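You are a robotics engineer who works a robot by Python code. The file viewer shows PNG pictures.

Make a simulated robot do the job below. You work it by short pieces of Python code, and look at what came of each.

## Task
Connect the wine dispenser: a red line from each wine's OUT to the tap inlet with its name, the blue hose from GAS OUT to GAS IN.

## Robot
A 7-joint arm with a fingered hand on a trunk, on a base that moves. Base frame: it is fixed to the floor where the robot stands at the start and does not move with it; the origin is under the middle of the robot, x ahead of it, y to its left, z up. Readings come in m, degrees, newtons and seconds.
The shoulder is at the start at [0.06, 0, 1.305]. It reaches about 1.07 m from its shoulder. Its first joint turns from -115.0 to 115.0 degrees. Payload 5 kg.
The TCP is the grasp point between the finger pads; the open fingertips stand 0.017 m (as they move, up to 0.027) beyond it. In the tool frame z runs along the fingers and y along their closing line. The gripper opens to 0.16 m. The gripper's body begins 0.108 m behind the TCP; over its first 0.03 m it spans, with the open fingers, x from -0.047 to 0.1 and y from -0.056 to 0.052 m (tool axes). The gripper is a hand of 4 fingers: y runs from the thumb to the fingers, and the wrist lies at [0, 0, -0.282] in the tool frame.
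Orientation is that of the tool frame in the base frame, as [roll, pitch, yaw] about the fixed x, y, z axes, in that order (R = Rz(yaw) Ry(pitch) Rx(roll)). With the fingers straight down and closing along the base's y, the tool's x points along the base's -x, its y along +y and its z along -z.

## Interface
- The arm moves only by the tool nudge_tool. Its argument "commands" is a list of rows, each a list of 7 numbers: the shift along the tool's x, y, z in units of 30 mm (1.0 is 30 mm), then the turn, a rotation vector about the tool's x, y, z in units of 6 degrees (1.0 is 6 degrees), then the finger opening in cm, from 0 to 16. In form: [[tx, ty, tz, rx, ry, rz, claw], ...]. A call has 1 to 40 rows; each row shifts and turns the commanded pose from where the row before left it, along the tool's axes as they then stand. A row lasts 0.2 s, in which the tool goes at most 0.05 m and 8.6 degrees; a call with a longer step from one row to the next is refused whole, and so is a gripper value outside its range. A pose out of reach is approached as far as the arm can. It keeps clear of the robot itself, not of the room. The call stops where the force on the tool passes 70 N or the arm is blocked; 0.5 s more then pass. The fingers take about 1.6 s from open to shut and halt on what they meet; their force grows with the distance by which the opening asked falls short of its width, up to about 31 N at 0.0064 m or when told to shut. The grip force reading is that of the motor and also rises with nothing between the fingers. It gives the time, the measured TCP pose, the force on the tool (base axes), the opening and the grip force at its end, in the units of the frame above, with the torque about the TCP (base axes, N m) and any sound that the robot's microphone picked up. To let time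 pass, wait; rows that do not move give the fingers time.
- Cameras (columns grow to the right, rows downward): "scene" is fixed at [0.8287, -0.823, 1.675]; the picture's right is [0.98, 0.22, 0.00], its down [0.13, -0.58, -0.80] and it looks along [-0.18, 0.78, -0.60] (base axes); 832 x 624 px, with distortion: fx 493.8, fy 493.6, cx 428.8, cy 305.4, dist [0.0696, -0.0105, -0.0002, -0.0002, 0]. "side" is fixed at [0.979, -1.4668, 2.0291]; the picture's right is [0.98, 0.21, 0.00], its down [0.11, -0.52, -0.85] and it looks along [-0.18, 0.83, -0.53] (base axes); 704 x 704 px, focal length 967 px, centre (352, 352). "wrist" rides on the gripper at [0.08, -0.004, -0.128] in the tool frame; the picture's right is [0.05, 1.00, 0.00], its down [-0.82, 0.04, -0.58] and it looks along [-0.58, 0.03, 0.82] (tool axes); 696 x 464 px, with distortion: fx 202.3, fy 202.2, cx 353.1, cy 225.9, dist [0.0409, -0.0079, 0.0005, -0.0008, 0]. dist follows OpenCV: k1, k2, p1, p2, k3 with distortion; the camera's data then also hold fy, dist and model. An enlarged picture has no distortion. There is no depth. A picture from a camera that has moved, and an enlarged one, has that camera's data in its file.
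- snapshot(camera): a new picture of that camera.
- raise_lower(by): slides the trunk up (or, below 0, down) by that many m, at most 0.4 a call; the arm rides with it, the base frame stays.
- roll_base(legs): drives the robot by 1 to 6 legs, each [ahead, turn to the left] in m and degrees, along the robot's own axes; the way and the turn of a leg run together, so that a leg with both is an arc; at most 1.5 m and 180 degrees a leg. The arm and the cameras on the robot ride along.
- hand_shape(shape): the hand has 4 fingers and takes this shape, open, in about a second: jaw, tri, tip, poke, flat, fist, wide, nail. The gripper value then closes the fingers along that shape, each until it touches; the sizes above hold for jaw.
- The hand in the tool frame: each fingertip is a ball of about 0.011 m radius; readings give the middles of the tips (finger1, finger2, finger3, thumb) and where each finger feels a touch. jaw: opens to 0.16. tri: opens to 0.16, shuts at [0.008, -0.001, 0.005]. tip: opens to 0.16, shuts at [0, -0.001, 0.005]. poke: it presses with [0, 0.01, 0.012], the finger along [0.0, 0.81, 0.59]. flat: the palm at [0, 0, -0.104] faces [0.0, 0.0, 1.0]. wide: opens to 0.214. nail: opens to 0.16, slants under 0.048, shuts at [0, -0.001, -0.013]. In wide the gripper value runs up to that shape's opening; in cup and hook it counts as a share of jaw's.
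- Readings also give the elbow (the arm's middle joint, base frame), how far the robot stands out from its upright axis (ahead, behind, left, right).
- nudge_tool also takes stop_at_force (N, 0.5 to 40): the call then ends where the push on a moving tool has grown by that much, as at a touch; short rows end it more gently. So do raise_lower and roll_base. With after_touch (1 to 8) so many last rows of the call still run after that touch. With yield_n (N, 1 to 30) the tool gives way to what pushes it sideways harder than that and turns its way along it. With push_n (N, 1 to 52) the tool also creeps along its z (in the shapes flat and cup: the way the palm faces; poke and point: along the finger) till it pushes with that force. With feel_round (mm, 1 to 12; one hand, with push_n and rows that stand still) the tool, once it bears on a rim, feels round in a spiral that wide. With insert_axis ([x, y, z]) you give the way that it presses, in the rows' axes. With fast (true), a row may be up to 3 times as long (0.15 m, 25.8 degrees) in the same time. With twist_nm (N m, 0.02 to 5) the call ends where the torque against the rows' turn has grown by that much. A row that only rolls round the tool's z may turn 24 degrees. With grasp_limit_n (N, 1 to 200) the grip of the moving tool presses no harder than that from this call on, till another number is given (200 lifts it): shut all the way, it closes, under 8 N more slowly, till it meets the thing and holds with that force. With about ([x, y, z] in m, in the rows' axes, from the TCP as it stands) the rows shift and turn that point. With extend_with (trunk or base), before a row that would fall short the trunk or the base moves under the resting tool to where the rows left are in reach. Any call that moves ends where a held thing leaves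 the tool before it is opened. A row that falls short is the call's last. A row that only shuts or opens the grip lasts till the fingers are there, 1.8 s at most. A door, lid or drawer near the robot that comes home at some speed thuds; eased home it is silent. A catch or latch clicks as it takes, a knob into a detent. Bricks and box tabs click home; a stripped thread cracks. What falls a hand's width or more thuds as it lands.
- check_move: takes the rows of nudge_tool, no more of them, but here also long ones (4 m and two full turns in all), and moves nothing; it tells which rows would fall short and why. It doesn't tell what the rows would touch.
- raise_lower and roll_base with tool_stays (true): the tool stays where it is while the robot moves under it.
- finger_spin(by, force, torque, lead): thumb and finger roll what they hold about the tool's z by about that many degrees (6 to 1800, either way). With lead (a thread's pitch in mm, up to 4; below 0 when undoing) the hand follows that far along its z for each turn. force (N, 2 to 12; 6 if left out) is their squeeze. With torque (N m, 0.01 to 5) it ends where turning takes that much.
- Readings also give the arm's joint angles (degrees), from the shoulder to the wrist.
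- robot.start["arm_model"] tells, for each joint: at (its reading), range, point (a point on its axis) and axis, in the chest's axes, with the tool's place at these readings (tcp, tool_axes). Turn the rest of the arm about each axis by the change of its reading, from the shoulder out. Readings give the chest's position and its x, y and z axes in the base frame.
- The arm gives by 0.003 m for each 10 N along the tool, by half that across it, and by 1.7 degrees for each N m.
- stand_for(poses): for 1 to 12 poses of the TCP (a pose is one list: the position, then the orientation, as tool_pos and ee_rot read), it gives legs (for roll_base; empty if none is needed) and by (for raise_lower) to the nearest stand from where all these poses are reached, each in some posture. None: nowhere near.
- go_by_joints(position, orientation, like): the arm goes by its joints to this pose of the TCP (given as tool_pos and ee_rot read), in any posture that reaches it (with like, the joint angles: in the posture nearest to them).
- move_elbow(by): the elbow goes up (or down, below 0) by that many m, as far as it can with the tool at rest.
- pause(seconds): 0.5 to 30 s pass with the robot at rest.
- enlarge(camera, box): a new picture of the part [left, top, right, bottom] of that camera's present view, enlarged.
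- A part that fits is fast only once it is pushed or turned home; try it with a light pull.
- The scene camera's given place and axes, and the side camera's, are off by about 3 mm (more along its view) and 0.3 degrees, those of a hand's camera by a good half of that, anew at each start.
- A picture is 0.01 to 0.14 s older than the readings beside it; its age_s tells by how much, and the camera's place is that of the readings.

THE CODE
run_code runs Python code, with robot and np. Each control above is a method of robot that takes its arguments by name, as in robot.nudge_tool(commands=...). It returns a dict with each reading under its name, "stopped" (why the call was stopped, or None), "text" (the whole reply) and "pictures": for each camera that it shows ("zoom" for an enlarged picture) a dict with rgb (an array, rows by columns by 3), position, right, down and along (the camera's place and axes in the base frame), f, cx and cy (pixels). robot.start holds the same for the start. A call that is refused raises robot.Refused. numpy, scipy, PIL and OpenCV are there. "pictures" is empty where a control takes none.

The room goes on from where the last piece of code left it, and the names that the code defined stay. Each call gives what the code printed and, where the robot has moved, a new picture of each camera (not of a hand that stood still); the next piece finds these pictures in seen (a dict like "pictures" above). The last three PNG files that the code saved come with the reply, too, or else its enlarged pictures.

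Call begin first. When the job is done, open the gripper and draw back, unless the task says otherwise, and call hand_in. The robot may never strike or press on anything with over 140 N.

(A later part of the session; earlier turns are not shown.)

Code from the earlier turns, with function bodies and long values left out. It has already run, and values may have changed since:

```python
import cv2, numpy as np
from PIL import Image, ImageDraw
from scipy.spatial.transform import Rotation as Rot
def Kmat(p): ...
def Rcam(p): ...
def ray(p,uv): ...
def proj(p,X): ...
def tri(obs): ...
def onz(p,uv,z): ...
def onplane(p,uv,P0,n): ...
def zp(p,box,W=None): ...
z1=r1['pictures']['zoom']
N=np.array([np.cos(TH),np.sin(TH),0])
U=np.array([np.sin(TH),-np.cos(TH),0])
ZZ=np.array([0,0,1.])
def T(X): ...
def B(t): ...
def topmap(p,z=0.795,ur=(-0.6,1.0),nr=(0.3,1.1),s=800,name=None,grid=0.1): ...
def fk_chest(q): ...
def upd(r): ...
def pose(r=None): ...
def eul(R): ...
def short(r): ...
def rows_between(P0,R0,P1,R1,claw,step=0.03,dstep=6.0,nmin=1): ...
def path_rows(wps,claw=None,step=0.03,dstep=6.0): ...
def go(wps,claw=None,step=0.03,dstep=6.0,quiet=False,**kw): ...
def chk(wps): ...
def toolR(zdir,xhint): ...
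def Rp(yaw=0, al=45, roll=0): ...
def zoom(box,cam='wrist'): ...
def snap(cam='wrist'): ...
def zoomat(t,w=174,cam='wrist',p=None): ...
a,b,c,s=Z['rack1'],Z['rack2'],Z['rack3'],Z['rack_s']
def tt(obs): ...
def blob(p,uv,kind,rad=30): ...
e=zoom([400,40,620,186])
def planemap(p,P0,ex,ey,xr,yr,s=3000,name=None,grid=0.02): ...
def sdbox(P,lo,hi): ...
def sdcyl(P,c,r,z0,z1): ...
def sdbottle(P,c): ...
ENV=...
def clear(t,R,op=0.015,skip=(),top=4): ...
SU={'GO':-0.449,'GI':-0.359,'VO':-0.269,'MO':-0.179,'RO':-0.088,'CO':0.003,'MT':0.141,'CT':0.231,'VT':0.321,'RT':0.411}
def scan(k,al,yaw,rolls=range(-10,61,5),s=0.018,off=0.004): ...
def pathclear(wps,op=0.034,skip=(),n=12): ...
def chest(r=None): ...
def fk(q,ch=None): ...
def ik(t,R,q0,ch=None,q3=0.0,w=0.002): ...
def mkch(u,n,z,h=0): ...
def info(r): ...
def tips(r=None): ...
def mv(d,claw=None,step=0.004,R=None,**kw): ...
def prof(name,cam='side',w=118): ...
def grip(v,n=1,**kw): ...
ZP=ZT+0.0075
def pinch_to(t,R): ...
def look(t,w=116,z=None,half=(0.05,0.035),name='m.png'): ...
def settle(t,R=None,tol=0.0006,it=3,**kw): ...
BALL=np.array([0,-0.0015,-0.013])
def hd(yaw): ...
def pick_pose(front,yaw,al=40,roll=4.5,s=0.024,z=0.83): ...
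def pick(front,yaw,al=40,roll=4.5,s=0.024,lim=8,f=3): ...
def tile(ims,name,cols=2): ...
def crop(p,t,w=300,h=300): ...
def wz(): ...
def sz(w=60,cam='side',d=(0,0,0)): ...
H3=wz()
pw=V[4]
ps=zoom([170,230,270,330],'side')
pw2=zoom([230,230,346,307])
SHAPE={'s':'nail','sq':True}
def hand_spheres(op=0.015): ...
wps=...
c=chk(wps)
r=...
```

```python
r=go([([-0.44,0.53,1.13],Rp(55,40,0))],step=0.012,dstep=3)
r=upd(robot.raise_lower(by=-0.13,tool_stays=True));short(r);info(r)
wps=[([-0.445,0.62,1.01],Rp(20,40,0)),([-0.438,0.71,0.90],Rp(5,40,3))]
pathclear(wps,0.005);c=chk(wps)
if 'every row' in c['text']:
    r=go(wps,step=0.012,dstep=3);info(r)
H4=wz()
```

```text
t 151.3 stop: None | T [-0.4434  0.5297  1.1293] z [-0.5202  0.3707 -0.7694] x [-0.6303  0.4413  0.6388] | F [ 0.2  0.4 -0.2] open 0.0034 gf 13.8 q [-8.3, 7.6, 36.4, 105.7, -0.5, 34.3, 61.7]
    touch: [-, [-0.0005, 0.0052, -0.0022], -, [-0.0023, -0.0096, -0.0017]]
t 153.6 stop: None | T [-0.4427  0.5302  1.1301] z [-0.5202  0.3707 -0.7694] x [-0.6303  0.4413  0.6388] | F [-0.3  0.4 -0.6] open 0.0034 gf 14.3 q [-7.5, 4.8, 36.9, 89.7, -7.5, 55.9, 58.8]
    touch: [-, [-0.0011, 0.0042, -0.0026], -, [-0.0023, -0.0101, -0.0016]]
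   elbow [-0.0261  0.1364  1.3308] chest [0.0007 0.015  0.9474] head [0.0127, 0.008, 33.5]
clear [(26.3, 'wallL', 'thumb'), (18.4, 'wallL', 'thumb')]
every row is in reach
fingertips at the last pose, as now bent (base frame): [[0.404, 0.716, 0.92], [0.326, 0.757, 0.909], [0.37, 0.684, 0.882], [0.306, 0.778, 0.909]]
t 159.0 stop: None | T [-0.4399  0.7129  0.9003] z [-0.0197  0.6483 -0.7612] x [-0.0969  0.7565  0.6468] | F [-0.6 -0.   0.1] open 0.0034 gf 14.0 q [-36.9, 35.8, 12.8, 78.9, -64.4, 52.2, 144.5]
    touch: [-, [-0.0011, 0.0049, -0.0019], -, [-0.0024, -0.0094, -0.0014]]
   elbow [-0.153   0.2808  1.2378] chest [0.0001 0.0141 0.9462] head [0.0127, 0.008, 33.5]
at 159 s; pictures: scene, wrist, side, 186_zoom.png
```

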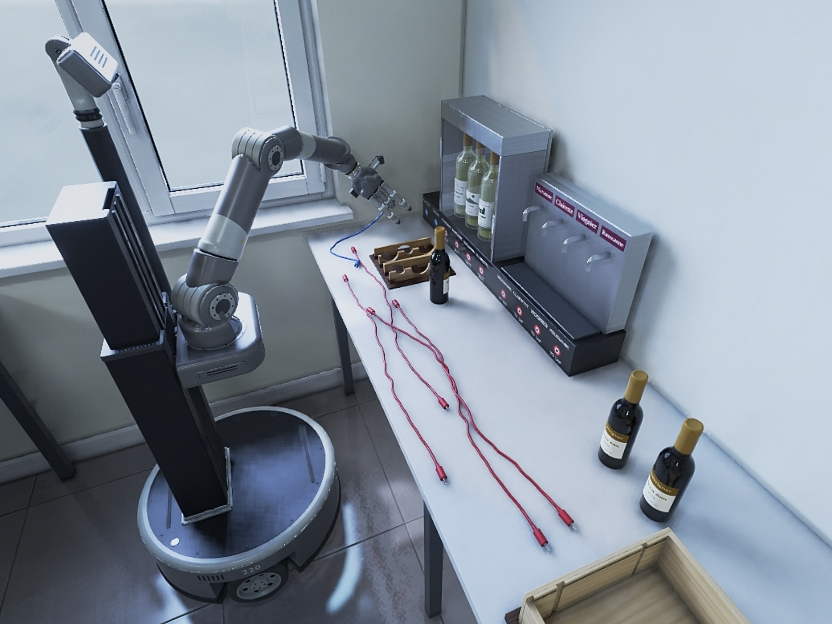

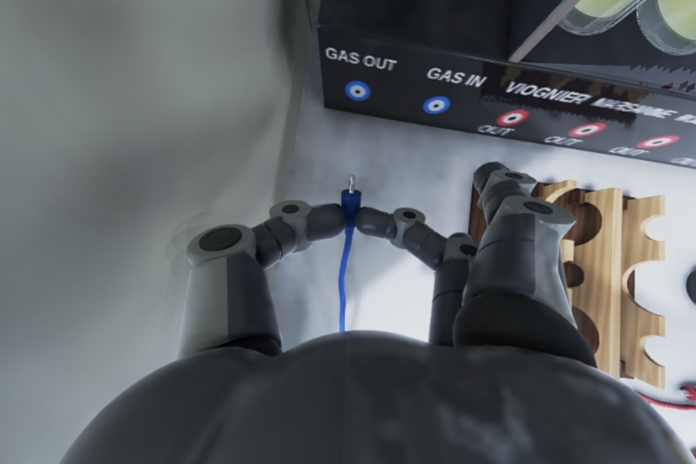

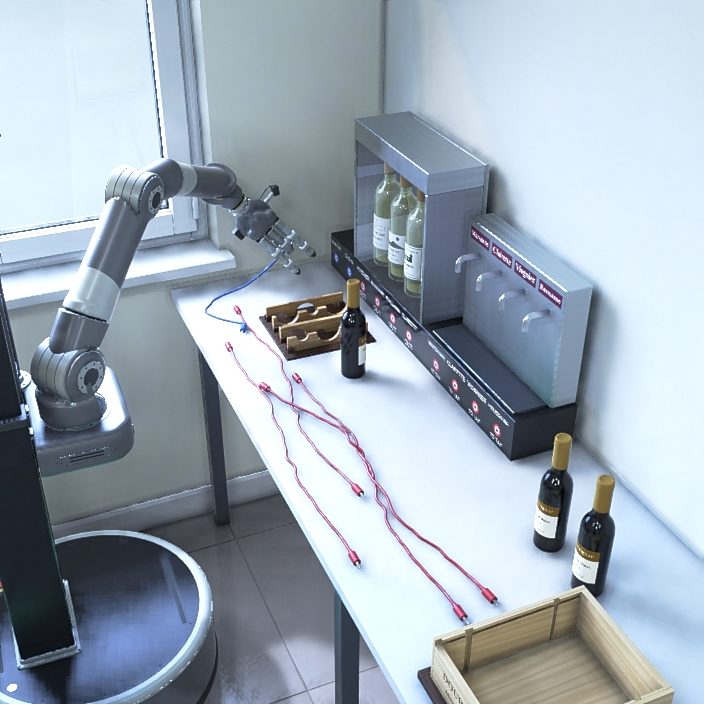

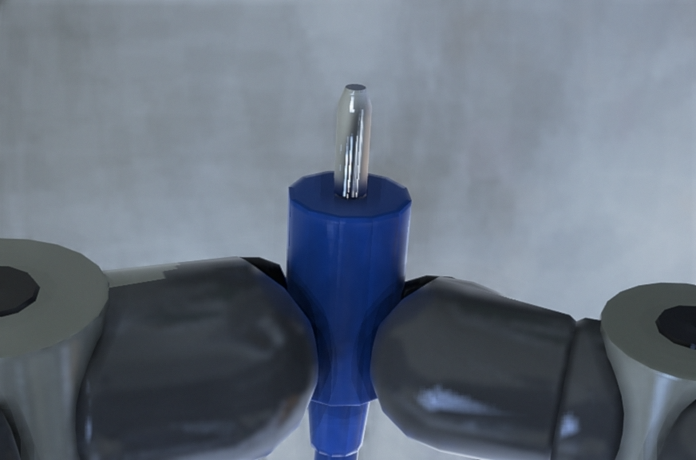

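```python
OBS=[]   # (name, picture, uv)
def obs_sock(k,w=116,cam='wrist',p=None):
    t=[SU[k],0.86,0.836]
    p=p or zoomat(t,w,cam)
    uv=ringcentre(p,k)
    if uv is not None: OBS.append((k,cam,{a:b for a,b in p.items()},uv,pose()))
    return p,uv
def ringcentre(p,k,t=None):
    # centre of the coloured ring, found in a picture straightened onto the panel
    t=np.array([SU[k],0.86,0.836]) if t is None else t
    I=np.array(planemap(p,B(t),U,ZZ,(-0.028,0.028),(-0.028,0.028),8000,None,None)).astype(float)
    R_,G_,B_=I[...,0],I[...,1],I[...,2]
    c=(B_-R_)/(B_+R_+30) if k[0]=='G' else (R_-G_)/(R_+G_+30)
    m=(c>0.6*np.percentile(c,97)).astype(np.uint8)
    cs,_=cv2.findContours(m,cv2.RETR_EXTERNAL,cv2.CHAIN_APPROX_NONE)
    if not cs: return None
    cc=max(cs,key=cv2.contourArea)
    if len(cc)<50: return None
    (x,y),(a_,b_),ang=cv2.fitEllipse(cc)
    X=t+np.array([x/8000-0.028,0,0.028-y/8000])
    print('  ring',k,X,'dia',round(a_/8,1),round(b_/8,1))
    return proj(p,B(X))
for k in ('GO','GI','VO'): pp,uv=obs_sock(k)
R1=Rp(3,40,3)
r=go([([-0.435,0.76,0.84],R1)],step=0.01)
for k in ('GO',): pp,uv=obs_sock(k)
ims=[wz()]
for z in (0.828,0.822,0.817,0.812,0.809):
    r=go([([-0.435,0.765,z],R1)],step=0.002,quiet=True)
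    r=upd(robot.pause(seconds=0.5));short(r);print(r['fingertips'][2],r['wrist_torque'])
    if z in(0.817,0.812,0.809): ims.append(wz())
    if abs(r['ft_force'][2])>12: break
tile(ims,'t.png')
```

```text
ring GO [-0.4494  0.86    0.8362] dia 28.0 28.1
  ring GI [-0.3588  0.86    0.8362] dia 28.1 28.2
  ring VO [-0.2682  0.86    0.8363] dia 27.5 27.7
t 161.1 stop: None | T [-0.4353  0.7579  0.8409] z [-0.0017  0.6447 -0.7644] x [-0.0787  0.762   0.6428] | F [ 0.6 -0.  -0.3] open 0.0034 gf 13.9 q [-36.3, 44.4, 10.6, 72.8, -64.8, 49.0, 146.4]
    touch: [-, [-0.0013, 0.0052, -0.0011], -, [-0.0016, -0.0098, -0.0011]]
  ring GO [-0.4489  0.86    0.837 ] dia 27.8 28.0
t 163.6 stop: None | T [-0.4358  0.7633  0.8272] z [ 0.0105  0.6438 -0.7651] x [-0.0749  0.7635  0.6414] | F [-0.2  0.5  2.7] open 0.002 gf 30.9 q [-36.6, 46.1, 9.9, 71.7, -65.1, 48.8, 147.0]
    mean force: [-0.62, 0.79, 2.16] | touch: [-, [-0.0015, 0.0052, -0.002], [-0.0367, 0.0984, 0.0118], [-0.001, -0.0105, -0.0008]]
[-0.0297, 0.0934, 0.0041] [-0.21, -0.09, -0.03]
t 165.0 stop: None | T [-0.4361  0.7643  0.8236] z [ 0.02    0.6395 -0.7686] x [-0.0833  0.7671  0.6361] | F [-3.3 -0.7  8. ] open 0.0018 gf 31.0 q [-36.8, 46.8, 9.8, 70.6, -64.9, 50.0, 145.7]
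    mean force: [-1.86, 2.47, 8.58] | touch: [-, [-0.0015, 0.0053, -0.0025], [-0.0365, 0.1024, 0.0111], [-0.0011, -0.0098, -0.0011]]
[-0.0298, 0.0954, 0.0037] [-0.75, -0.33, -0.13]
t 166.7 stop: None | T [-0.4357  0.7643  0.8228] z [ 0.0267  0.6444 -0.7642] x [-0.091   0.7629  0.6401] | F [-6.5  0.6 16.8] open 0.0018 gf 31.0 q [-37.2, 46.9, 9.3, 70.8, -65.5, 49.7, 146.2]
    mean force: [-3.12, 5.59, 17.04] | touch: [-, [-0.001, 0.0036, -0.0024], [-0.0361, 0.1044, 0.0098], [-0.0005, -0.0099, -0.0007]]
[-0.0294, 0.0974, 0.0032] [-1.49, -0.72, -0.09]
at 167 s; pictures: scene, wrist, side, t.png
```

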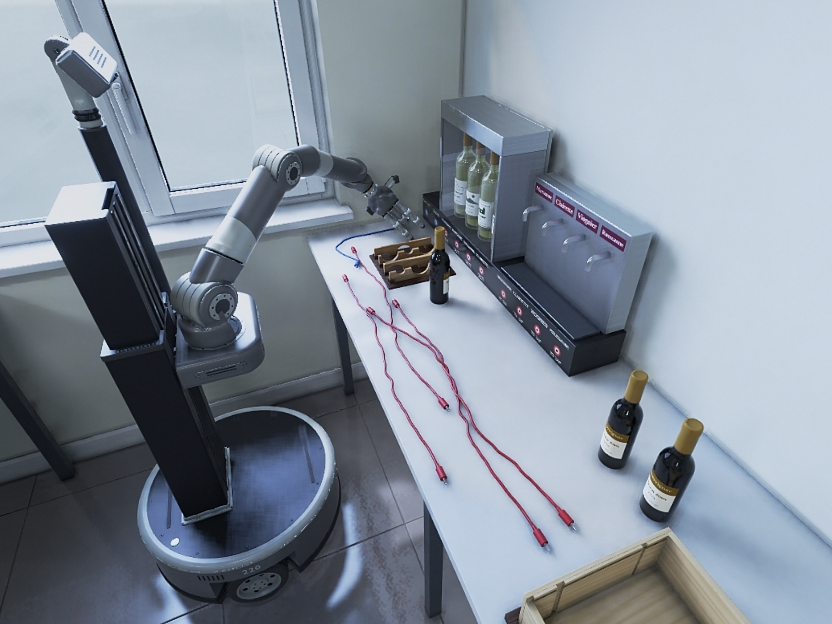

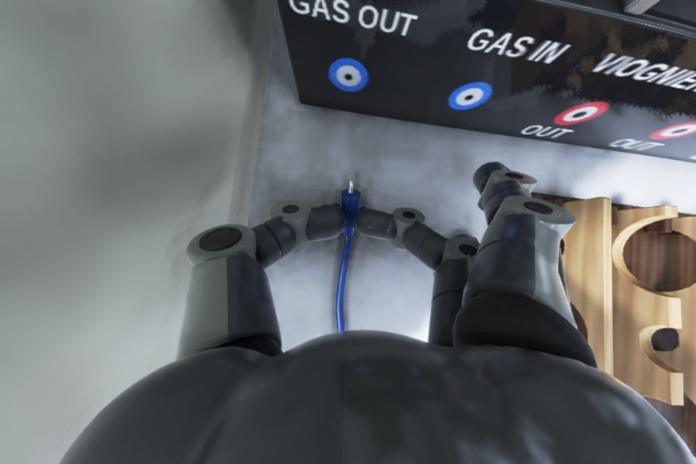

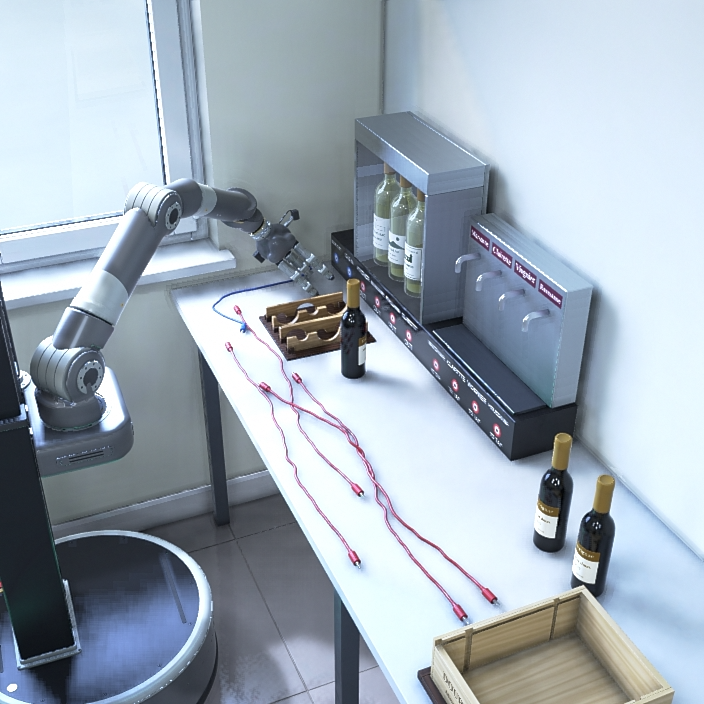

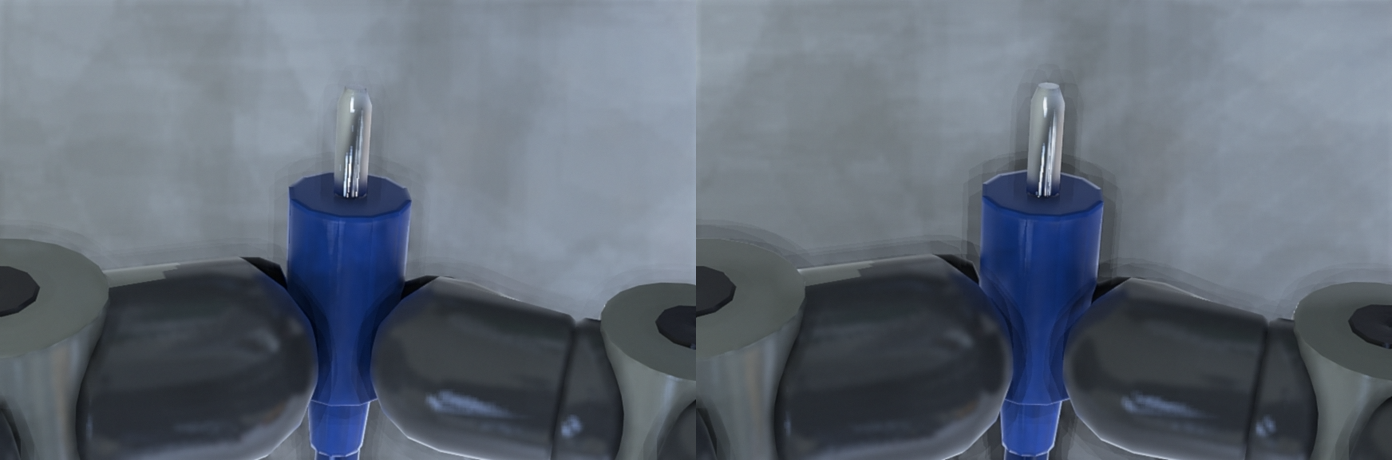

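```python
r=mv([0,0,0.01],step=0.003);print(r['fingertips'])
for v,lim in ((0,8),(0,5),(0,3),(0,2),(0,1.2)):
    r=grip(v,5,grasp_limit_n=lim);print(lim,r['fingertips'])
    if r['stopped']: break
wz()
```

```text
t 167.7 stop: None | T [-0.4317  0.7663  0.8263] z [ 0.0127  0.6422 -0.7664] x [-0.0683  0.7652  0.6401] | F [-1.5 -2.5  5.3] open 0.0018 gf 31.0 q [-35.4, 46.3, 11.4, 71.7, -66.4, 49.2, 147.5]
    touch: [-, [-0.0013, 0.0036, -0.0032], [-0.0363, 0.1033, 0.0108], [-0.0014, -0.0107, -0.0005]]
[[0.0302, 0.0937, 0.0056], [0.0002, 0.011, -0.0112], [-0.0294, 0.0974, 0.0032], [0.0, -0.0179, -0.0135]]
t 168.8 stop: None | T [-0.432   0.7663  0.8268] z [ 0.0078  0.6445 -0.7645] x [-0.0654  0.7632  0.6428] | F [-0.8 -1.8  4.5] open 0.0028 gf 8.6 q [-35.3, 46.2, 11.5, 71.8, -66.4, 49.0, 147.8]
    mean force: [-2.21, 0.52, 5.5] | touch: [-, [-0.0009, 0.0047, -0.0021], [-0.0365, 0.1033, 0.0107], [-0.0021, -0.0098, -0.0008]]
8 [[0.0302, 0.0937, 0.0056], [0.0002, 0.011, -0.0112], [-0.0303, 0.0977, 0.0041], [0.0, -0.0179, -0.0135]]
t 170.3 stop: None | T [-0.4327  0.7672  0.8257] z [ 0.0048  0.6458 -0.7635] x [-0.0667  0.762   0.6441] | F [-2.8 -1.3  3.6] open 0.0043 gf 4.6 q [-35.3, 46.2, 11.4, 71.9, -66.4, 48.6, 148.0]
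    mean force: [-2.19, 0.79, 5.3] | touch: [-, [-0.0042, 0.0044, -0.0023], [-0.0363, 0.1037, 0.0101], [-0.0054, -0.0102, -0.0011]]
5 [[0.0301, 0.0976, 0.0024], [0.0002, 0.011, -0.0112], [-0.03, 0.0989, 0.0033], [0.0, -0.0179, -0.0135]]
t 171.7 stop: None | T [-0.433   0.7662  0.8239] z [-0.0065  0.6464 -0.763 ] x [-0.0613  0.7613  0.6455] | F [ 0.5  0.4 -1.3] open 0.0044 gf 3.2 q [-34.9, 46.0, 11.5, 72.6, -66.4, 47.4, 148.9]
    mean force: [-0.76, 0.8, 1.4] | touch: [-, [-0.0039, 0.0039, -0.0018], -, [-0.0049, -0.0103, -0.0012]]
3 [[0.0301, 0.1105, -0.0031], [0.0001, 0.0104, -0.0122], [-0.0299, 0.1098, -0.003], [0.0002, -0.0191, -0.0135]]
t 173.0 stop: None | T [-0.4332  0.7662  0.824 ] z [-0.0065  0.6464 -0.763 ] x [-0.0613  0.7613  0.6455] | F [-0.2 -0.4 -0.3] open 0.0047 gf 2.1 q [-34.9, 46.0, 11.5, 72.6, -66.4, 47.3, 149.0]
    mean force: [-0.03, 0.32, -0.21] | touch: [-, [-0.0042, 0.0039, -0.0022], -, [-0.0042, -0.0098, -0.0008]]
2 [[0.0301, 0.1156, -0.0078], [0.0001, 0.0104, -0.0122], [-0.0299, 0.1133, -0.0068], [0.0002, -0.0191, -0.0135]]
t 174.1 stop: None | T [-0.4332  0.7662  0.824 ] z [-0.0065  0.6464 -0.763 ] x [-0.0613  0.7613  0.6455] | F [-0.5  0.3 -0.4] open 0.0048 gf 1.7 q [-34.9, 46.0, 11.5, 72.6, -66.4, 47.3, 149.0]
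    mean force: [0.06, 0.21, -0.13] | touch: [-, [-0.0039, 0.0046, -0.0019], -, [-0.0046, -0.009, -0.0011]]
1.2 [[0.0307, 0.1182, -0.0088], [0.0001, 0.0104, -0.0122], [-0.0297, 0.1184, -0.0092], [0.0002, -0.0191, -0.0135]]
at 174 s; pictures: scene, wrist, side, 212_zoom.png
```

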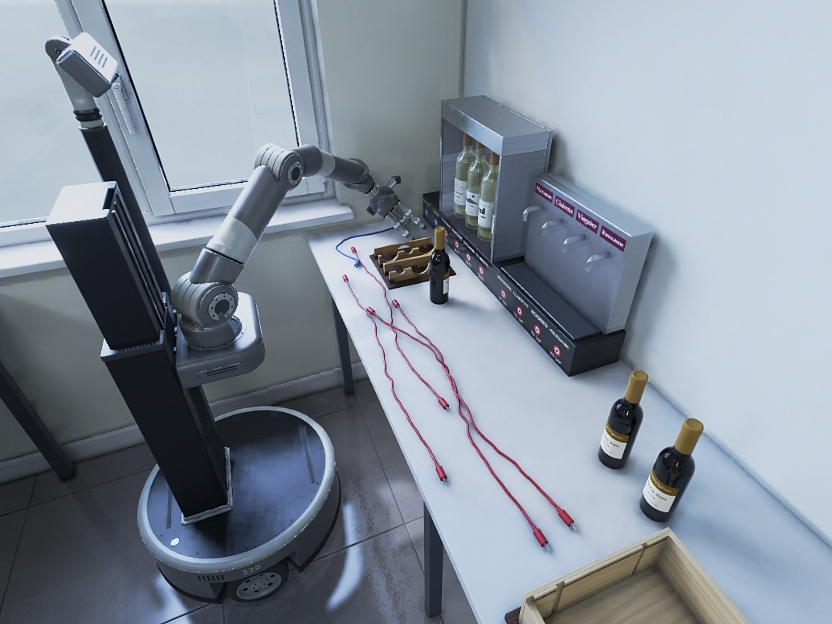

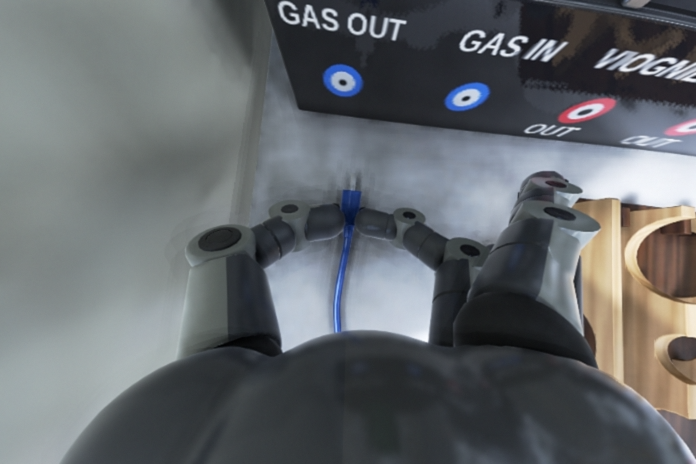

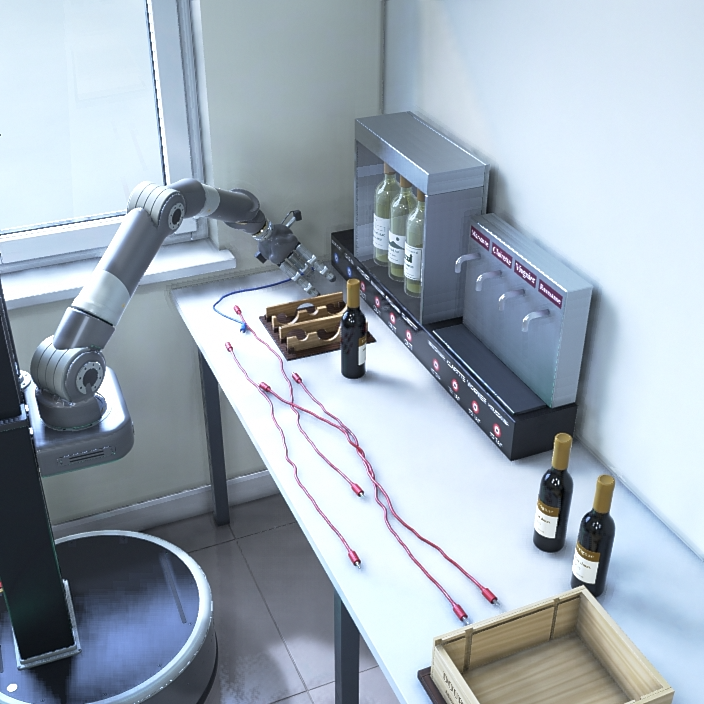

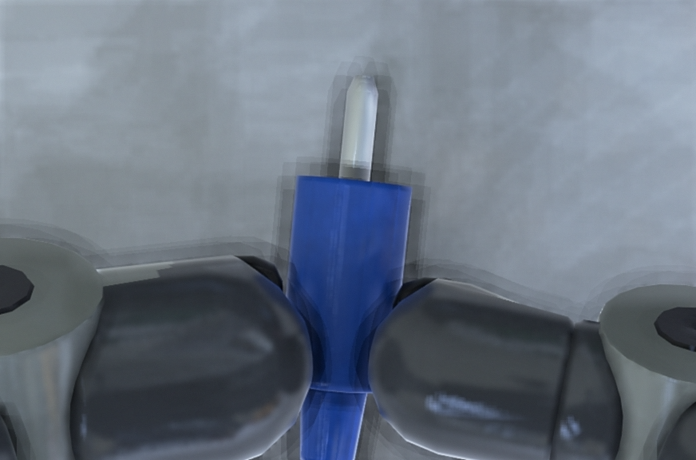

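```python
R1=Rp(3,40,6)
r=go([([-0.432,0.766,0.816],R1)],step=0.002,stop_at_force=2.5)
r=go([([-0.432,0.766,0.809],R1)],step=0.001,stop_at_force=2.0)
r=grip(2.2,2)
r=go([([-0.430,0.755,0.87],R1),([-0.36,0.70,1.0],Rp(10,35,0))],step=0.015);info(r)
topmap(snap(),z=0.805,ur=(-0.55,0.05),nr=(0.38,0.9),s=1500,name='m.png',grid=0.05)
```

```text
t 175.6 stop: None | T [-0.4317  0.767   0.8166] z [ 0.0455  0.6467 -0.7614] x [-0.1056  0.761   0.6401] | F [-0.1 -0.1  0.5] open 0.0051 gf 1.0 q [-36.9, 47.7, 10.1, 70.4, -67.6, 51.2, 146.2]
    touch: [-, [-0.003, 0.0045, -0.0023], -, [-0.0059, -0.0104, -0.0027]]
t 178.1 stop: stopped in row 8: the force on the tool changed by as much as was asked; the commanded pose now lies on the row's line, as far along as the tool got | T [-0.4322  0.7665  0.8095] z [ 0.0463  0.6456 -0.7623] x [-0.1071  0.7619  0.6388] | F [-0.  -0.6  1.6] open 0.0052 gf 1.1 q [-37.1, 48.0, 9.7, 71.0, -67.9, 50.5, 147.1]
    touch: [-, [-0.0026, 0.0041, -0.0015], [-0.0369, 0.1174, -0.0028], [-0.0046, -0.01, -0.0041]] | stopped in row 8: the force on the tool changed by as much as was asked; the commanded pose now lies on the row's line, as far along as the tool got
t 179.8 stop: None | T [-0.4317  0.7653  0.8088] z [ 0.0455  0.6467 -0.7614] x [-0.1056  0.761   0.6401] | F [ 0.4  0.8 -0.1] open 0.0225 gf 0.0 q [-37.1, 47.8, 9.7, 71.2, -67.8, 50.3, 147.4]
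    mean force: [0.16, -0.03, 0.54]
t 183.5 stop: None | T [-0.3595  0.7004  1.0013] z [-0.0927  0.5631 -0.8211] x [-0.1384  0.8094  0.5707] | F [-0.   0.1  0.9] open 0.0225 gf 0.1 q [-22.5, 23.2, 20.2, 81.7, -46.9, 56.6, 118.1]
   elbow [-0.0796  0.2462  1.2867] chest [-0.0005  0.0146  0.9466] head [0.0127, 0.008, 33.5]
at 183 s; pictures: scene, wrist, side, m.png
```

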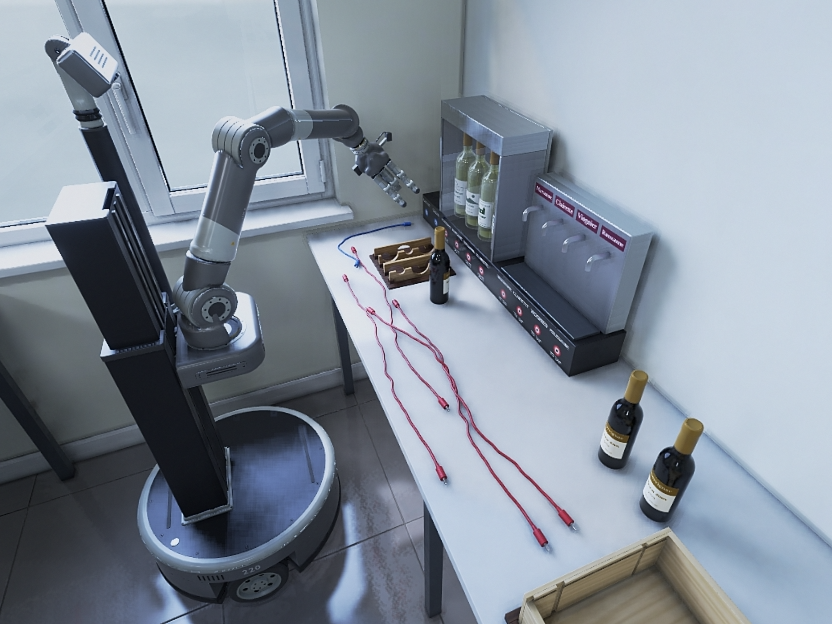

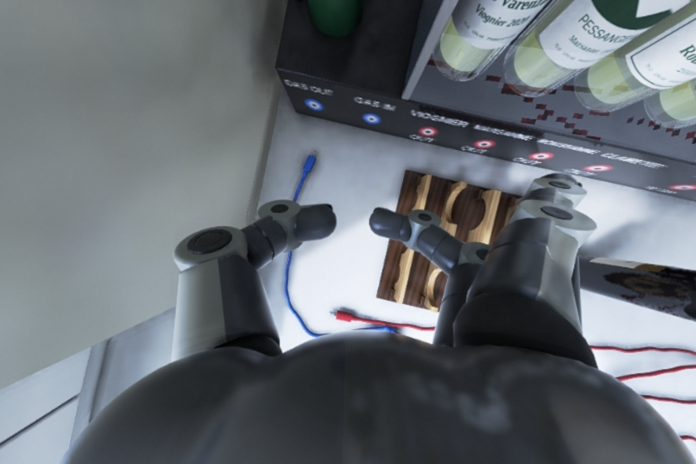

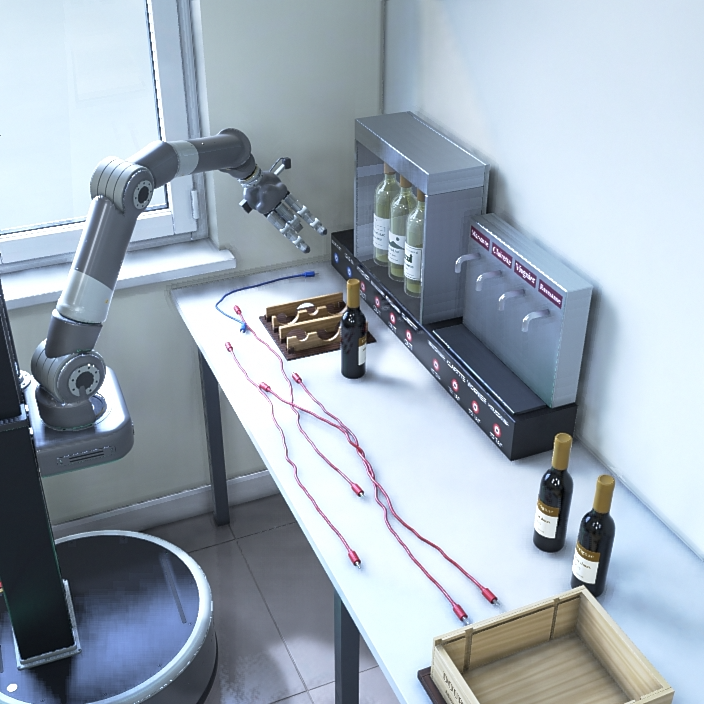

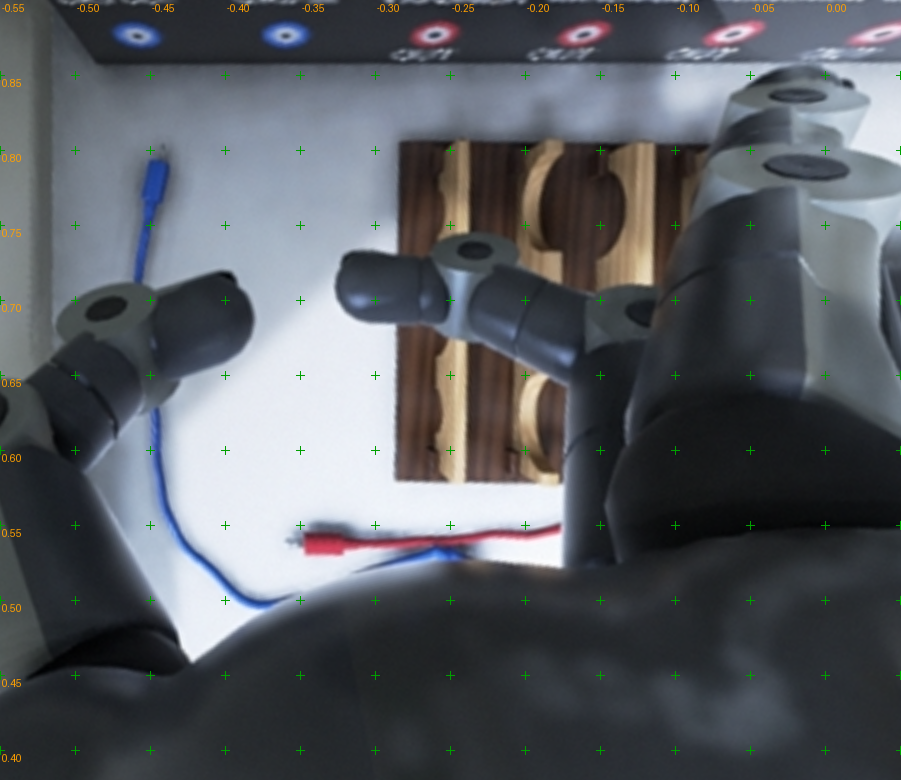

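```python
def ins_pose(k,al,yaw,roll,s,gap,off=0.009,du=0,dz=0):
    # s: ball centre behind the body's front; gap: body's front to the panel
    R=Rp(yaw,al,roll);h=hd(yaw)
    up=Rot.from_rotvec(-B(h)*np.radians(roll)).apply(ZZ)
    front=np.array([SU[k]+du,0.86-gap,0.8365+dz])
    return front-h*s+T(up)*off-T(R@BALL),R
def scan2(k,s,sq):
    SHAPE['sq']=sq;res=[]
    for al in (30,35,40,45):
      for yaw in (-3,-5,-7,-10):
        for roll in range(0,46,5):
            c=[]
            for gap in (0,0.015):
                t,R=ins_pose(k,al,yaw,roll,s,gap)
                c+=clear(t,R,0.006,top=1)
            res.append((min(c),al,yaw,roll))
    for y in (-3,-5,-7,-10):
        print('   ',k,s,sq,sorted([x for x in res if x[2]==y],reverse=True)[:2])
for k in ('VO','MO','RO','CO'):
    scan2(k,0.030,False);scan2(k,0.030,True)
```

```text
VO 0.03 False [((4.4, 'cab', 'f1'), 45, -3, 20), ((4.2, 'board3', 'f3'), 45, -3, 15)]
    VO 0.03 False [((8.0, 'board1', 'f2'), 45, -5, 20), ((7.6, 'cab', 'f1'), 45, -5, 25)]
    VO 0.03 False [((9.3, 'board1', 'f2'), 45, -7, 30), ((9.1, 'cab', 'f1'), 45, -7, 35)]
    VO 0.03 False [((10.1, 'board1', 'f2'), 35, -10, 35), ((10.0, 'board1', 'f2'), 45, -10, 35)]
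    VO 0.03 True [((-10.0, 'panel', 'f1'), 45, -3, 15), ((-10.2, 'panel', 'f1'), 45, -3, 20)]
    VO 0.03 True [((-7.2, 'panel', 'f1'), 45, -5, 20), ((-7.5, 'panel', 'f1'), 40, -5, 15)]
    VO 0.03 True [((-4.3, 'panel', 'f1'), 45, -7, 20), ((-4.8, 'panel', 'f1'), 40, -7, 20)]
    VO 0.03 True [((-0.7, 'cab', 'f1'), 45, -10, 25), ((-1.1, 'cab', 'f1'), 40, -10, 25)]
    MO 0.03 False [((1.5, 'panel', 'f1'), 35, -3, 10), ((1.1, 'board1', 'thumb'), 40, -3, 10)]
    MO 0.03 False [((2.7, 'board4', 'f3'), 35, -5, 10), ((0.2, 'board4', 'f3'), 40, -5, 10)]
    MO 0.03 False [((2.2, 'board4', 'f3'), 35, -7, 10), ((-0.4, 'board1', 'thumb'), 35, -7, 15)]
    MO 0.03 False [((2.0, 'board1', 'thumb'), 35, -10, 15), ((1.3, 'board4', 'f3'), 35, -10, 10)]
    MO 0.03 True [((-10.2, 'panel', 'f1'), 45, -3, 20), ((-10.8, 'panel', 'f1'), 40, -3, 20)]
    MO 0.03 True [((-7.8, 'board1', 'thumb'), 40, -5, 20), ((-8.1, 'panel', 'f1'), 35, -5, 20)]
    MO 0.03 True [((-5.8, 'board4', 'f3'), 35, -7, 20), ((-6.9, 'board4', 'f3'), 40, -7, 20)]
    MO 0.03 True [((-4.9, 'board1', 'thumb'), 35, -10, 25), ((-5.8, 'board4', 'f3'), 35, -10, 20)]
    RO 0.03 False [((3.5, 'board3', 'thumb'), 40, -3, 0), ((2.4, 'board3', 'thumb'), 45, -3, 0)]
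    RO 0.03 False [((5.5, 'board3', 'thumb'), 35, -5, 0), ((4.4, 'board3', 'thumb'), 40, -5, 0)]
    RO 0.03 False [((6.6, 'board3', 'thumb'), 35, -7, 0), ((5.5, 'board3', 'thumb'), 40, -7, 0)]
    RO 0.03 False [((8.0, 'board4', 'f2'), 35, -10, 0), ((7.4, 'board3', 'thumb'), 40, -10, 0)]
    RO 0.03 True [((-9.5, 'panel', 'f1'), 45, -3, 0), ((-9.6, 'panel', 'f1'), 45, -3, 5)]
    RO 0.03 True [((-6.2, 'panel', 'f1'), 45, -5, 0), ((-6.4, 'panel', 'f1'), 45, -5, 5)]
    RO 0.03 True [((-2.8, 'panel', 'f1'), 45, -7, 0), ((-3.1, 'panel', 'f1'), 45, -7, 5)]
    RO 0.03 True [((1.9, 'table', 'f3'), 45, -10, 0), ((1.8, 'panel', 'f1'), 45, -10, 5)]
    CO 0.03 False [((1.4, 'bottle', 'palm'), 35, -3, 20), ((-3.1, 'board4', 'thumb'), 35, -3, 25)]
    CO 0.03 False [((1.2, 'board4', 'thumb'), 35, -5, 20), ((-0.1, 'board4', 'thumb'), 40, -5, 20)]
    CO 0.03 False [((0.7, 'board4', 'thumb'), 35, -7, 20), ((0.5, 'bottle', 'palm'), 35, -7, 15)]
    CO 0.03 False [((3.8, 'cab', 'cam'), 35, -10, 15), ((2.1, 'bottle', 'palm'), 40, -10, 15)]
    CO 0.03 True [((-4.0, 'board4', 'thumb'), 45, -3, 35), ((-5.1, 'cab', 'f1'), 45, -3, 40)]
    CO 0.03 True [((-6.0, 'board4', 'thumb'), 45, -5, 35), ((-6.0, 'board4', 'thumb'), 45, -5, 30)]
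    CO 0.03 True [((-4.3, 'panel', 'f1'), 45, -7, 20), ((-4.3, 'panel', 'f1'), 40, -7, 15)]
    CO 0.03 True [((0.3, 'panel', 'f1'), 40, -10, 15), ((0.1, 'panel', 'f1'), 35, -10, 15)]
at 183 s; pictures: none, as the robot has not moved
```

```python
SHAPE['sq']=False
r=go([([-0.25,0.66,1.12],Rp(10,25,0))],claw=4.0)
r=upd(robot.roll_base(legs=[[0.10,0]],tool_stays=True));short(r);info(r)
wps=[([0.2,0.62,1.12],Rp(-30,25,0)),([0.6,0.62,1.0],Rp(-75,35,3)),pick_pose([0.795,0.636],-80,40,4.5,0.03,0.87)]
pathclear(wps,0.04);c=chk(wps)
if 'every row' in c['text']:
    r=go(wps);info(r)
def findplug(t,yaw,kind='r',w=140,z=None,show='m.png'):
    z=ZP if z is None else z
    p=zoomat([t[0],t[1],z],w)
    hw=0.05;s=8000
    I0=planemap(p,B([0,0,z]),U,N,(t[0]-hw,t[0]+hw),(t[1]-hw,t[1]+hw),s,None,None)
    I=np.array(I0).astype(float);R_,G_,B_=I[...,0],I[...,1],I[...,2]
    c=(B_-R_)/(B_+R_+30) if kind=='b' else (R_-G_)/(R_+G_+30)
    m=(c>(0.3 if kind=='b' else 0.16)).astype(np.uint8)
    m=cv2.morphologyEx(m,cv2.MORPH_CLOSE,cv2.getStructuringElement(cv2.MORPH_ELLIPSE,(13,13)))
    o=cv2.morphologyEx(m,cv2.MORPH_OPEN,cv2.getStructuringElement(cv2.MORPH_ELLIPSE,(93,93)))
    n_,lab,st,cen=cv2.connectedComponentsWithStats(o)
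    out=None
    J=planemap(p,B([0,0,z]),U,N,(t[0]-hw,t[0]+hw),(t[1]-hw,t[1]+hw),s,None,0.01)
    if n_>1:
        i=1+np.argmin(np.linalg.norm(cen[1:]-hw*s,axis=1))
        yy,xx=np.nonzero(lab==i);X=np.column_stack([t[0]-hw+xx/s,t[1]+hw-yy/s])
        c0=X.mean(0);ev,evec=np.linalg.eigh(np.cov((X-c0).T));h=evec[:,1]
        if h@hd(yaw)[:2]<0: h=-h
        yy,xx=np.nonzero(m);X=np.column_stack([t[0]-hw+xx/s,t[1]+hw-yy/s])
        for it in range(2):
            l=np.array([h[1],-h[0]]);A=(X-c0)@h;L=(X-c0)@l
            aa=np.arange(-0.009,0.0091,0.001);mid=[];wd=[]
            for a_ in aa:
                q=L[(abs(A-a_)<0.0003)&(abs(L)<0.0095)];mid.append((q.max()+q.min())/2);wd.append(q.max()-q.min())
            k_,b_=np.polyfit(aa,mid,1);c0=c0+l*b_;h=h+l*k_;h/=np.linalg.norm(h)
        l=np.array([h[1],-h[0]]);A=(X-c0)@h;L=(X-c0)@l
        sel=(abs(L)>0.0055)&(abs(L)<0.007)&(abs(A)<0.018)
        fr,re=np.percentile(A[sel],[99.5,0.5])
        cm=c0+h*(fr+re)/2;front=cm+h*0.013;y_=np.degrees(np.arctan2(-h[0],h[1]))
        print('plug front',front,'yaw %.1f len %.1f width %.1f'%(y_,(fr-re)*1000,np.median(wd)*1000))
        D=ImageDraw.Draw(J);px=lambda X:((X[0]-t[0]+hw)*s,(t[1]+hw-X[1])*s)
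        D.line([px(front+l*.0073),px(front-l*.0073),px(front-h*.026-l*.0073),px(front-h*.026+l*.0073),px(front+l*.0073)],fill=(255,255,0))
        out=(front,y_)
    if show: J.save(show)
    return out
fp=findplug([0.78,0.635],-80)
```

```text
t 185.0 stop: None | T [-0.2461  0.662   1.1179] z [-0.081   0.4164 -0.9056] x [-0.1619  0.891   0.4242] | F [ 0.1 -0.2  0.9] open 0.0377 gf 0.0 q [-11.3, 14.3, 20.7, 73.3, -36.9, 82.4, 86.9]
t 187.7 stop: None | T [-0.2461  0.6619  1.1174] z [-0.0793  0.4167 -0.9056] x [-0.1619  0.891   0.4242] | F [-1.   0.2  0. ] open 0.0377 gf 0.0 q [-11.9, 0.3, 21.6, 89.6, -32.1, 79.0, 91.1]
   elbow [-0.0173  0.2124  1.3327] chest [0.0034 0.1156 0.9466] head [0.0971, 0.0721, 33.8]
clear [(93.7, 'bottle', 'thumb'), (131.4, 'bottle', 'thumb'), (51.8, 'table', 'f3')]
every row is in reach
fingertips at the last pose, as now bent (base frame): [[0.887, -0.362, 0.9], [0.936, -0.282, 0.872], [0.853, -0.332, 0.861], [0.978, -0.236, 0.869]]
t 195.5 stop: None | T [0.774  0.6315 0.8592] z [ 0.6405  0.0508 -0.7663] x [0.7479 0.1851 0.6374] | F [-0.8  0.4  1.2] open 0.0377 gf 0.2 q [42.2, 58.4, -23.9, 46.4, -15.4, 50.4, 105.7]
   elbow [0.2565 0.4179 1.1186] chest [0.0032 0.1157 0.9466] head [0.097, 0.072, 33.8]
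plug front [0.7901 0.6314] yaw -82.7 len 26.3 width 14.3
at 195 s; pictures: scene, wrist, side, m.png
```

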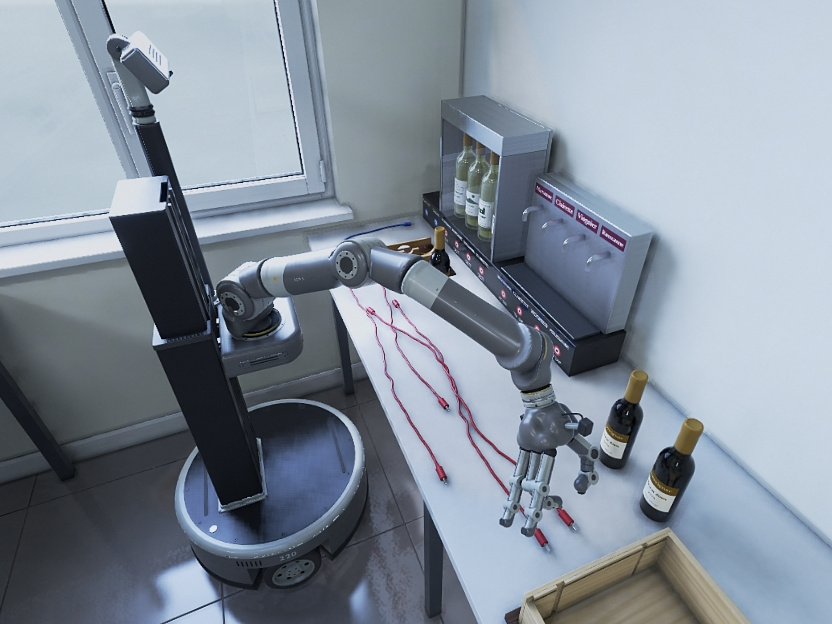

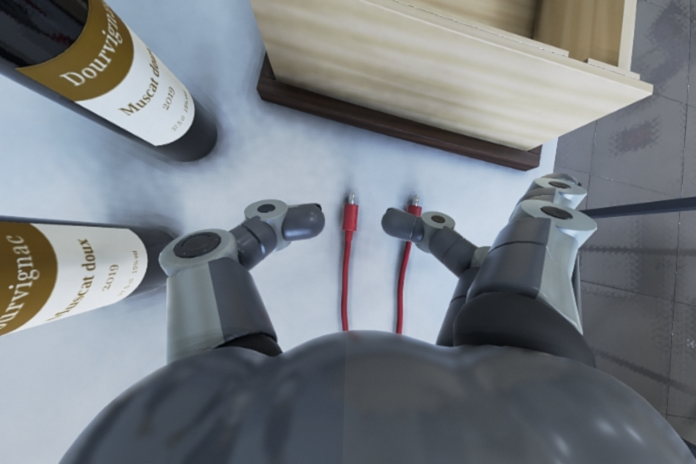

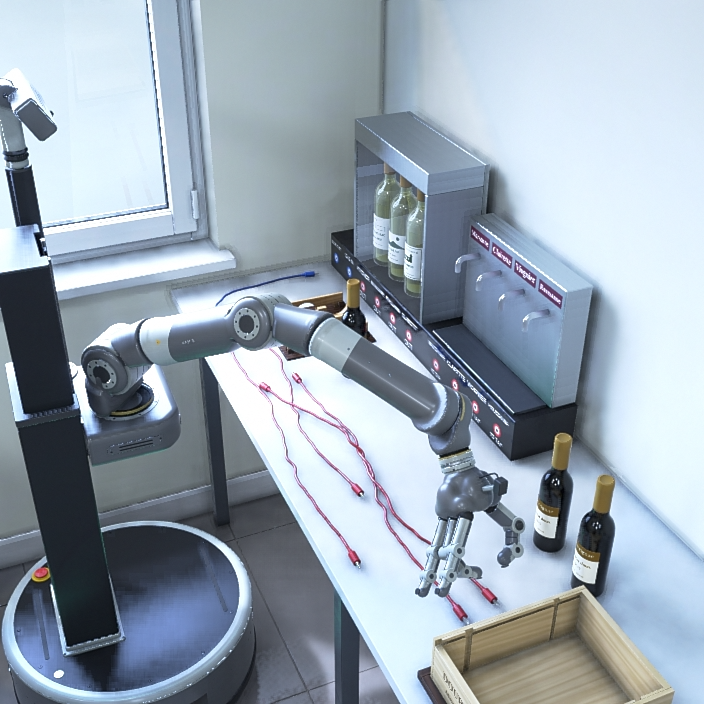

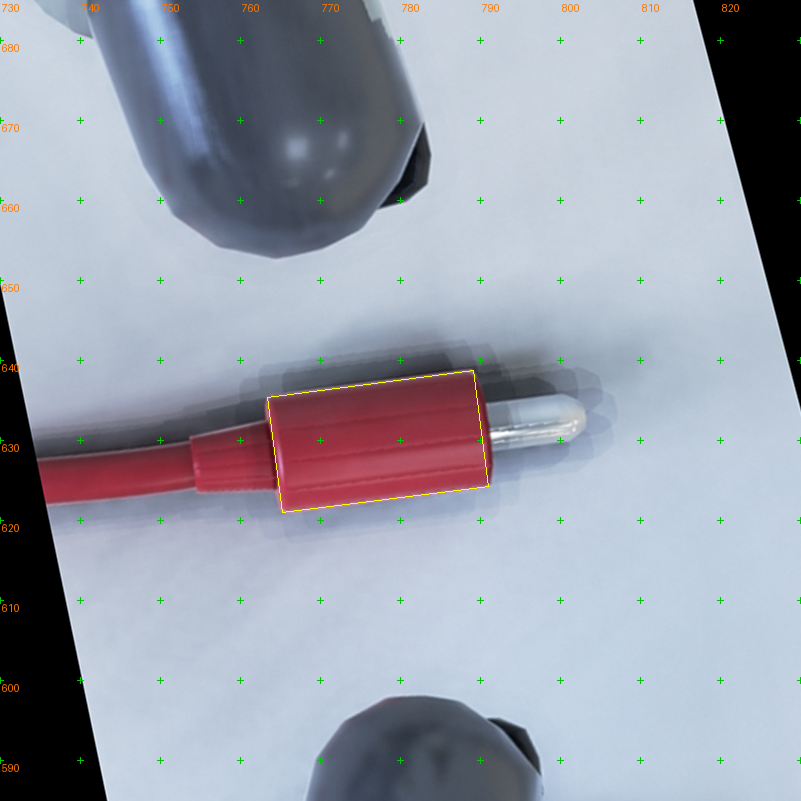

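```python
r=grip(2.8)
r=pick(fp[0],fp[1],al=40,roll=5,s=0.028,lim=5)
r=grip(0,3,grasp_limit_n=14);print(r['fingertips'])
G0=dict(w=wz(),s=sz(),pose=pose())
r=mv([0,0,0.01],step=0.002)
if not r['stopped']: r=mv([0,0,0.022],step=0.004)
r=upd(robot.pause(seconds=1));short(r);print(r['fingertips'])
G1=dict(w=wz(),s=sz(),pose=pose())
tile([G0['w'],G1['w'],Image.fromarray(G0['s']['rgb']).crop((0,120,696,584)),Image.fromarray(G1['s']['rgb']).crop((0,120,696,584))],'t.png')
```

```text
t 196.8 stop: None | T [0.7741 0.6313 0.8588] z [ 0.6425  0.0455 -0.7649] x [0.7475 0.1822 0.6388] | F [ 0.1  0.4 -0.7] open 0.029 gf 0.1 q [42.1, 58.3, -23.9, 46.8, -15.4, 50.0, 105.9]
    mean force: [0.0, -0.12, -0.06]
t 199.4 stop: None | T [0.7688 0.6254 0.8254] z [ 0.6507  0.0136 -0.7592] x [0.75   0.1444 0.6455] | F [-0.5  0.5  0.3] open 0.0287 gf 0.1 q [39.8, 59.6, -26.6, 50.3, -15.2, 46.6, 112.2]
t 203.5 stop: stopped in row 12: the force on the tool changed by as much as was asked; the commanded pose now lies on the row's line, as far along as the tool got | T [0.7718 0.6273 0.804 ] z [ 0.6449  0.0155 -0.7641] x [0.7531 0.1573 0.6388] | F [0.2 0.2 1.5] open 0.0289 gf 0.1 q [40.1, 61.4, -26.4, 49.7, -14.7, 45.7, 112.2]
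    touch: [-, -, [-0.036, 0.1236, -0.0075], [-0.0079, -0.0286, -0.0019]] | stopped in row 12: the force on the tool changed by as much as was asked; the commanded pose now lies on the row's line, as far along as the tool got
[[0.8034 0.5148 0.8414]
 [0.7669 0.6035 0.8154]
 [0.7558 0.4986 0.8075]
 [0.7596 0.6536 0.8128]]
t 205.6 stop: None | T [0.7709 0.6267 0.808 ] z [ 0.6466  0.0051 -0.7628] x [0.7523 0.1613 0.6388] | F [-1.  -1.2  3.5] open 0.0069 gf 4.9 q [40.0, 61.5, -26.7, 49.3, -15.1, 46.4, 112.0]
    mean force: [-0.45, -0.02, 1.85] | touch: [-, [-0.0022, 0.0045, -0.0033], [-0.0357, 0.1204, -0.0054], [-0.0007, -0.0093, -0.0044]]
[[0.807  0.5289 0.8372]
 [0.7645 0.6144 0.8189]
 [0.7555 0.5023 0.8101]
 [0.7593 0.644  0.8172]]
[[0.0301, 0.104, 0.0006], [0.0002, 0.0125, -0.0125], [-0.0303, 0.1211, -0.0122], [0.0, -0.0176, -0.0144]]
t 206.4 stop: None | T [0.7708 0.6268 0.8081] z [ 0.6442  0.004  -0.7648] x [0.7542 0.1631 0.6361] | F [-0.7 -2.5  4.2] open 0.0054 gf 14.8 q [40.0, 61.5, -26.7, 49.3, -15.2, 46.5, 112.0]
    mean force: [-1.74, -0.88, 3.6] | touch: [-, [-0.0019, 0.0051, -0.0025], [-0.0359, 0.1189, -0.0035], [0.0003, -0.0086, -0.0025]]
[[0.0302, 0.0954, 0.0043], [0.0008, 0.0133, -0.0113], [-0.0299, 0.1204, -0.0105], [0.0009, -0.018, -0.013]]
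t 208.1 stop: None | T [0.7718 0.6264 0.8142] z [ 0.6444  0.0106 -0.7646] x [0.7537 0.1602 0.6374] | F [-0.9 -1.1  3.1] open 0.0054 gf 13.7 q [40.1, 61.0, -26.6, 49.0, -15.0, 47.1, 111.3]
    touch: [-, [-0.0015, 0.0047, -0.0032], [-0.0361, 0.108, 0.0039], [0.0009, -0.0086, -0.0029]]
t 209.7 stop: None | T [0.7721 0.6278 0.8369] z [ 0.6434  0.0159 -0.7654] x [0.7545 0.1563 0.6374] | F [-0.4  0.3  0. ] open 0.0057 gf 5.8 q [40.4, 59.7, -26.5, 48.2, -15.0, 48.9, 109.8]
    touch: [-, [-0.0024, 0.0051, -0.0029], -, [-0.0013, -0.0093, -0.0044]]
t 210.7 stop: None | T [0.7723 0.6278 0.8373] z [ 0.6449  0.0133 -0.7641] x [0.7537 0.1547 0.6388] | F [ 0.4  0.2 -0.2] open 0.0057 gf 6.3 q [40.4, 59.7, -26.5, 48.1, -15.0, 48.9, 109.8]
    mean force: [-0.15, 0.29, -0.28] | touch: [-, [-0.0013, 0.0048, -0.0034], -, [-0.0006, -0.0087, -0.0042]]
[[0.0297, 0.0955, 0.0047], [0.0008, 0.0133, -0.0113], [-0.0299, 0.0992, 0.0029], [0.0009, -0.018, -0.013]]
at 211 s; pictures: scene, wrist, side, t.png
```

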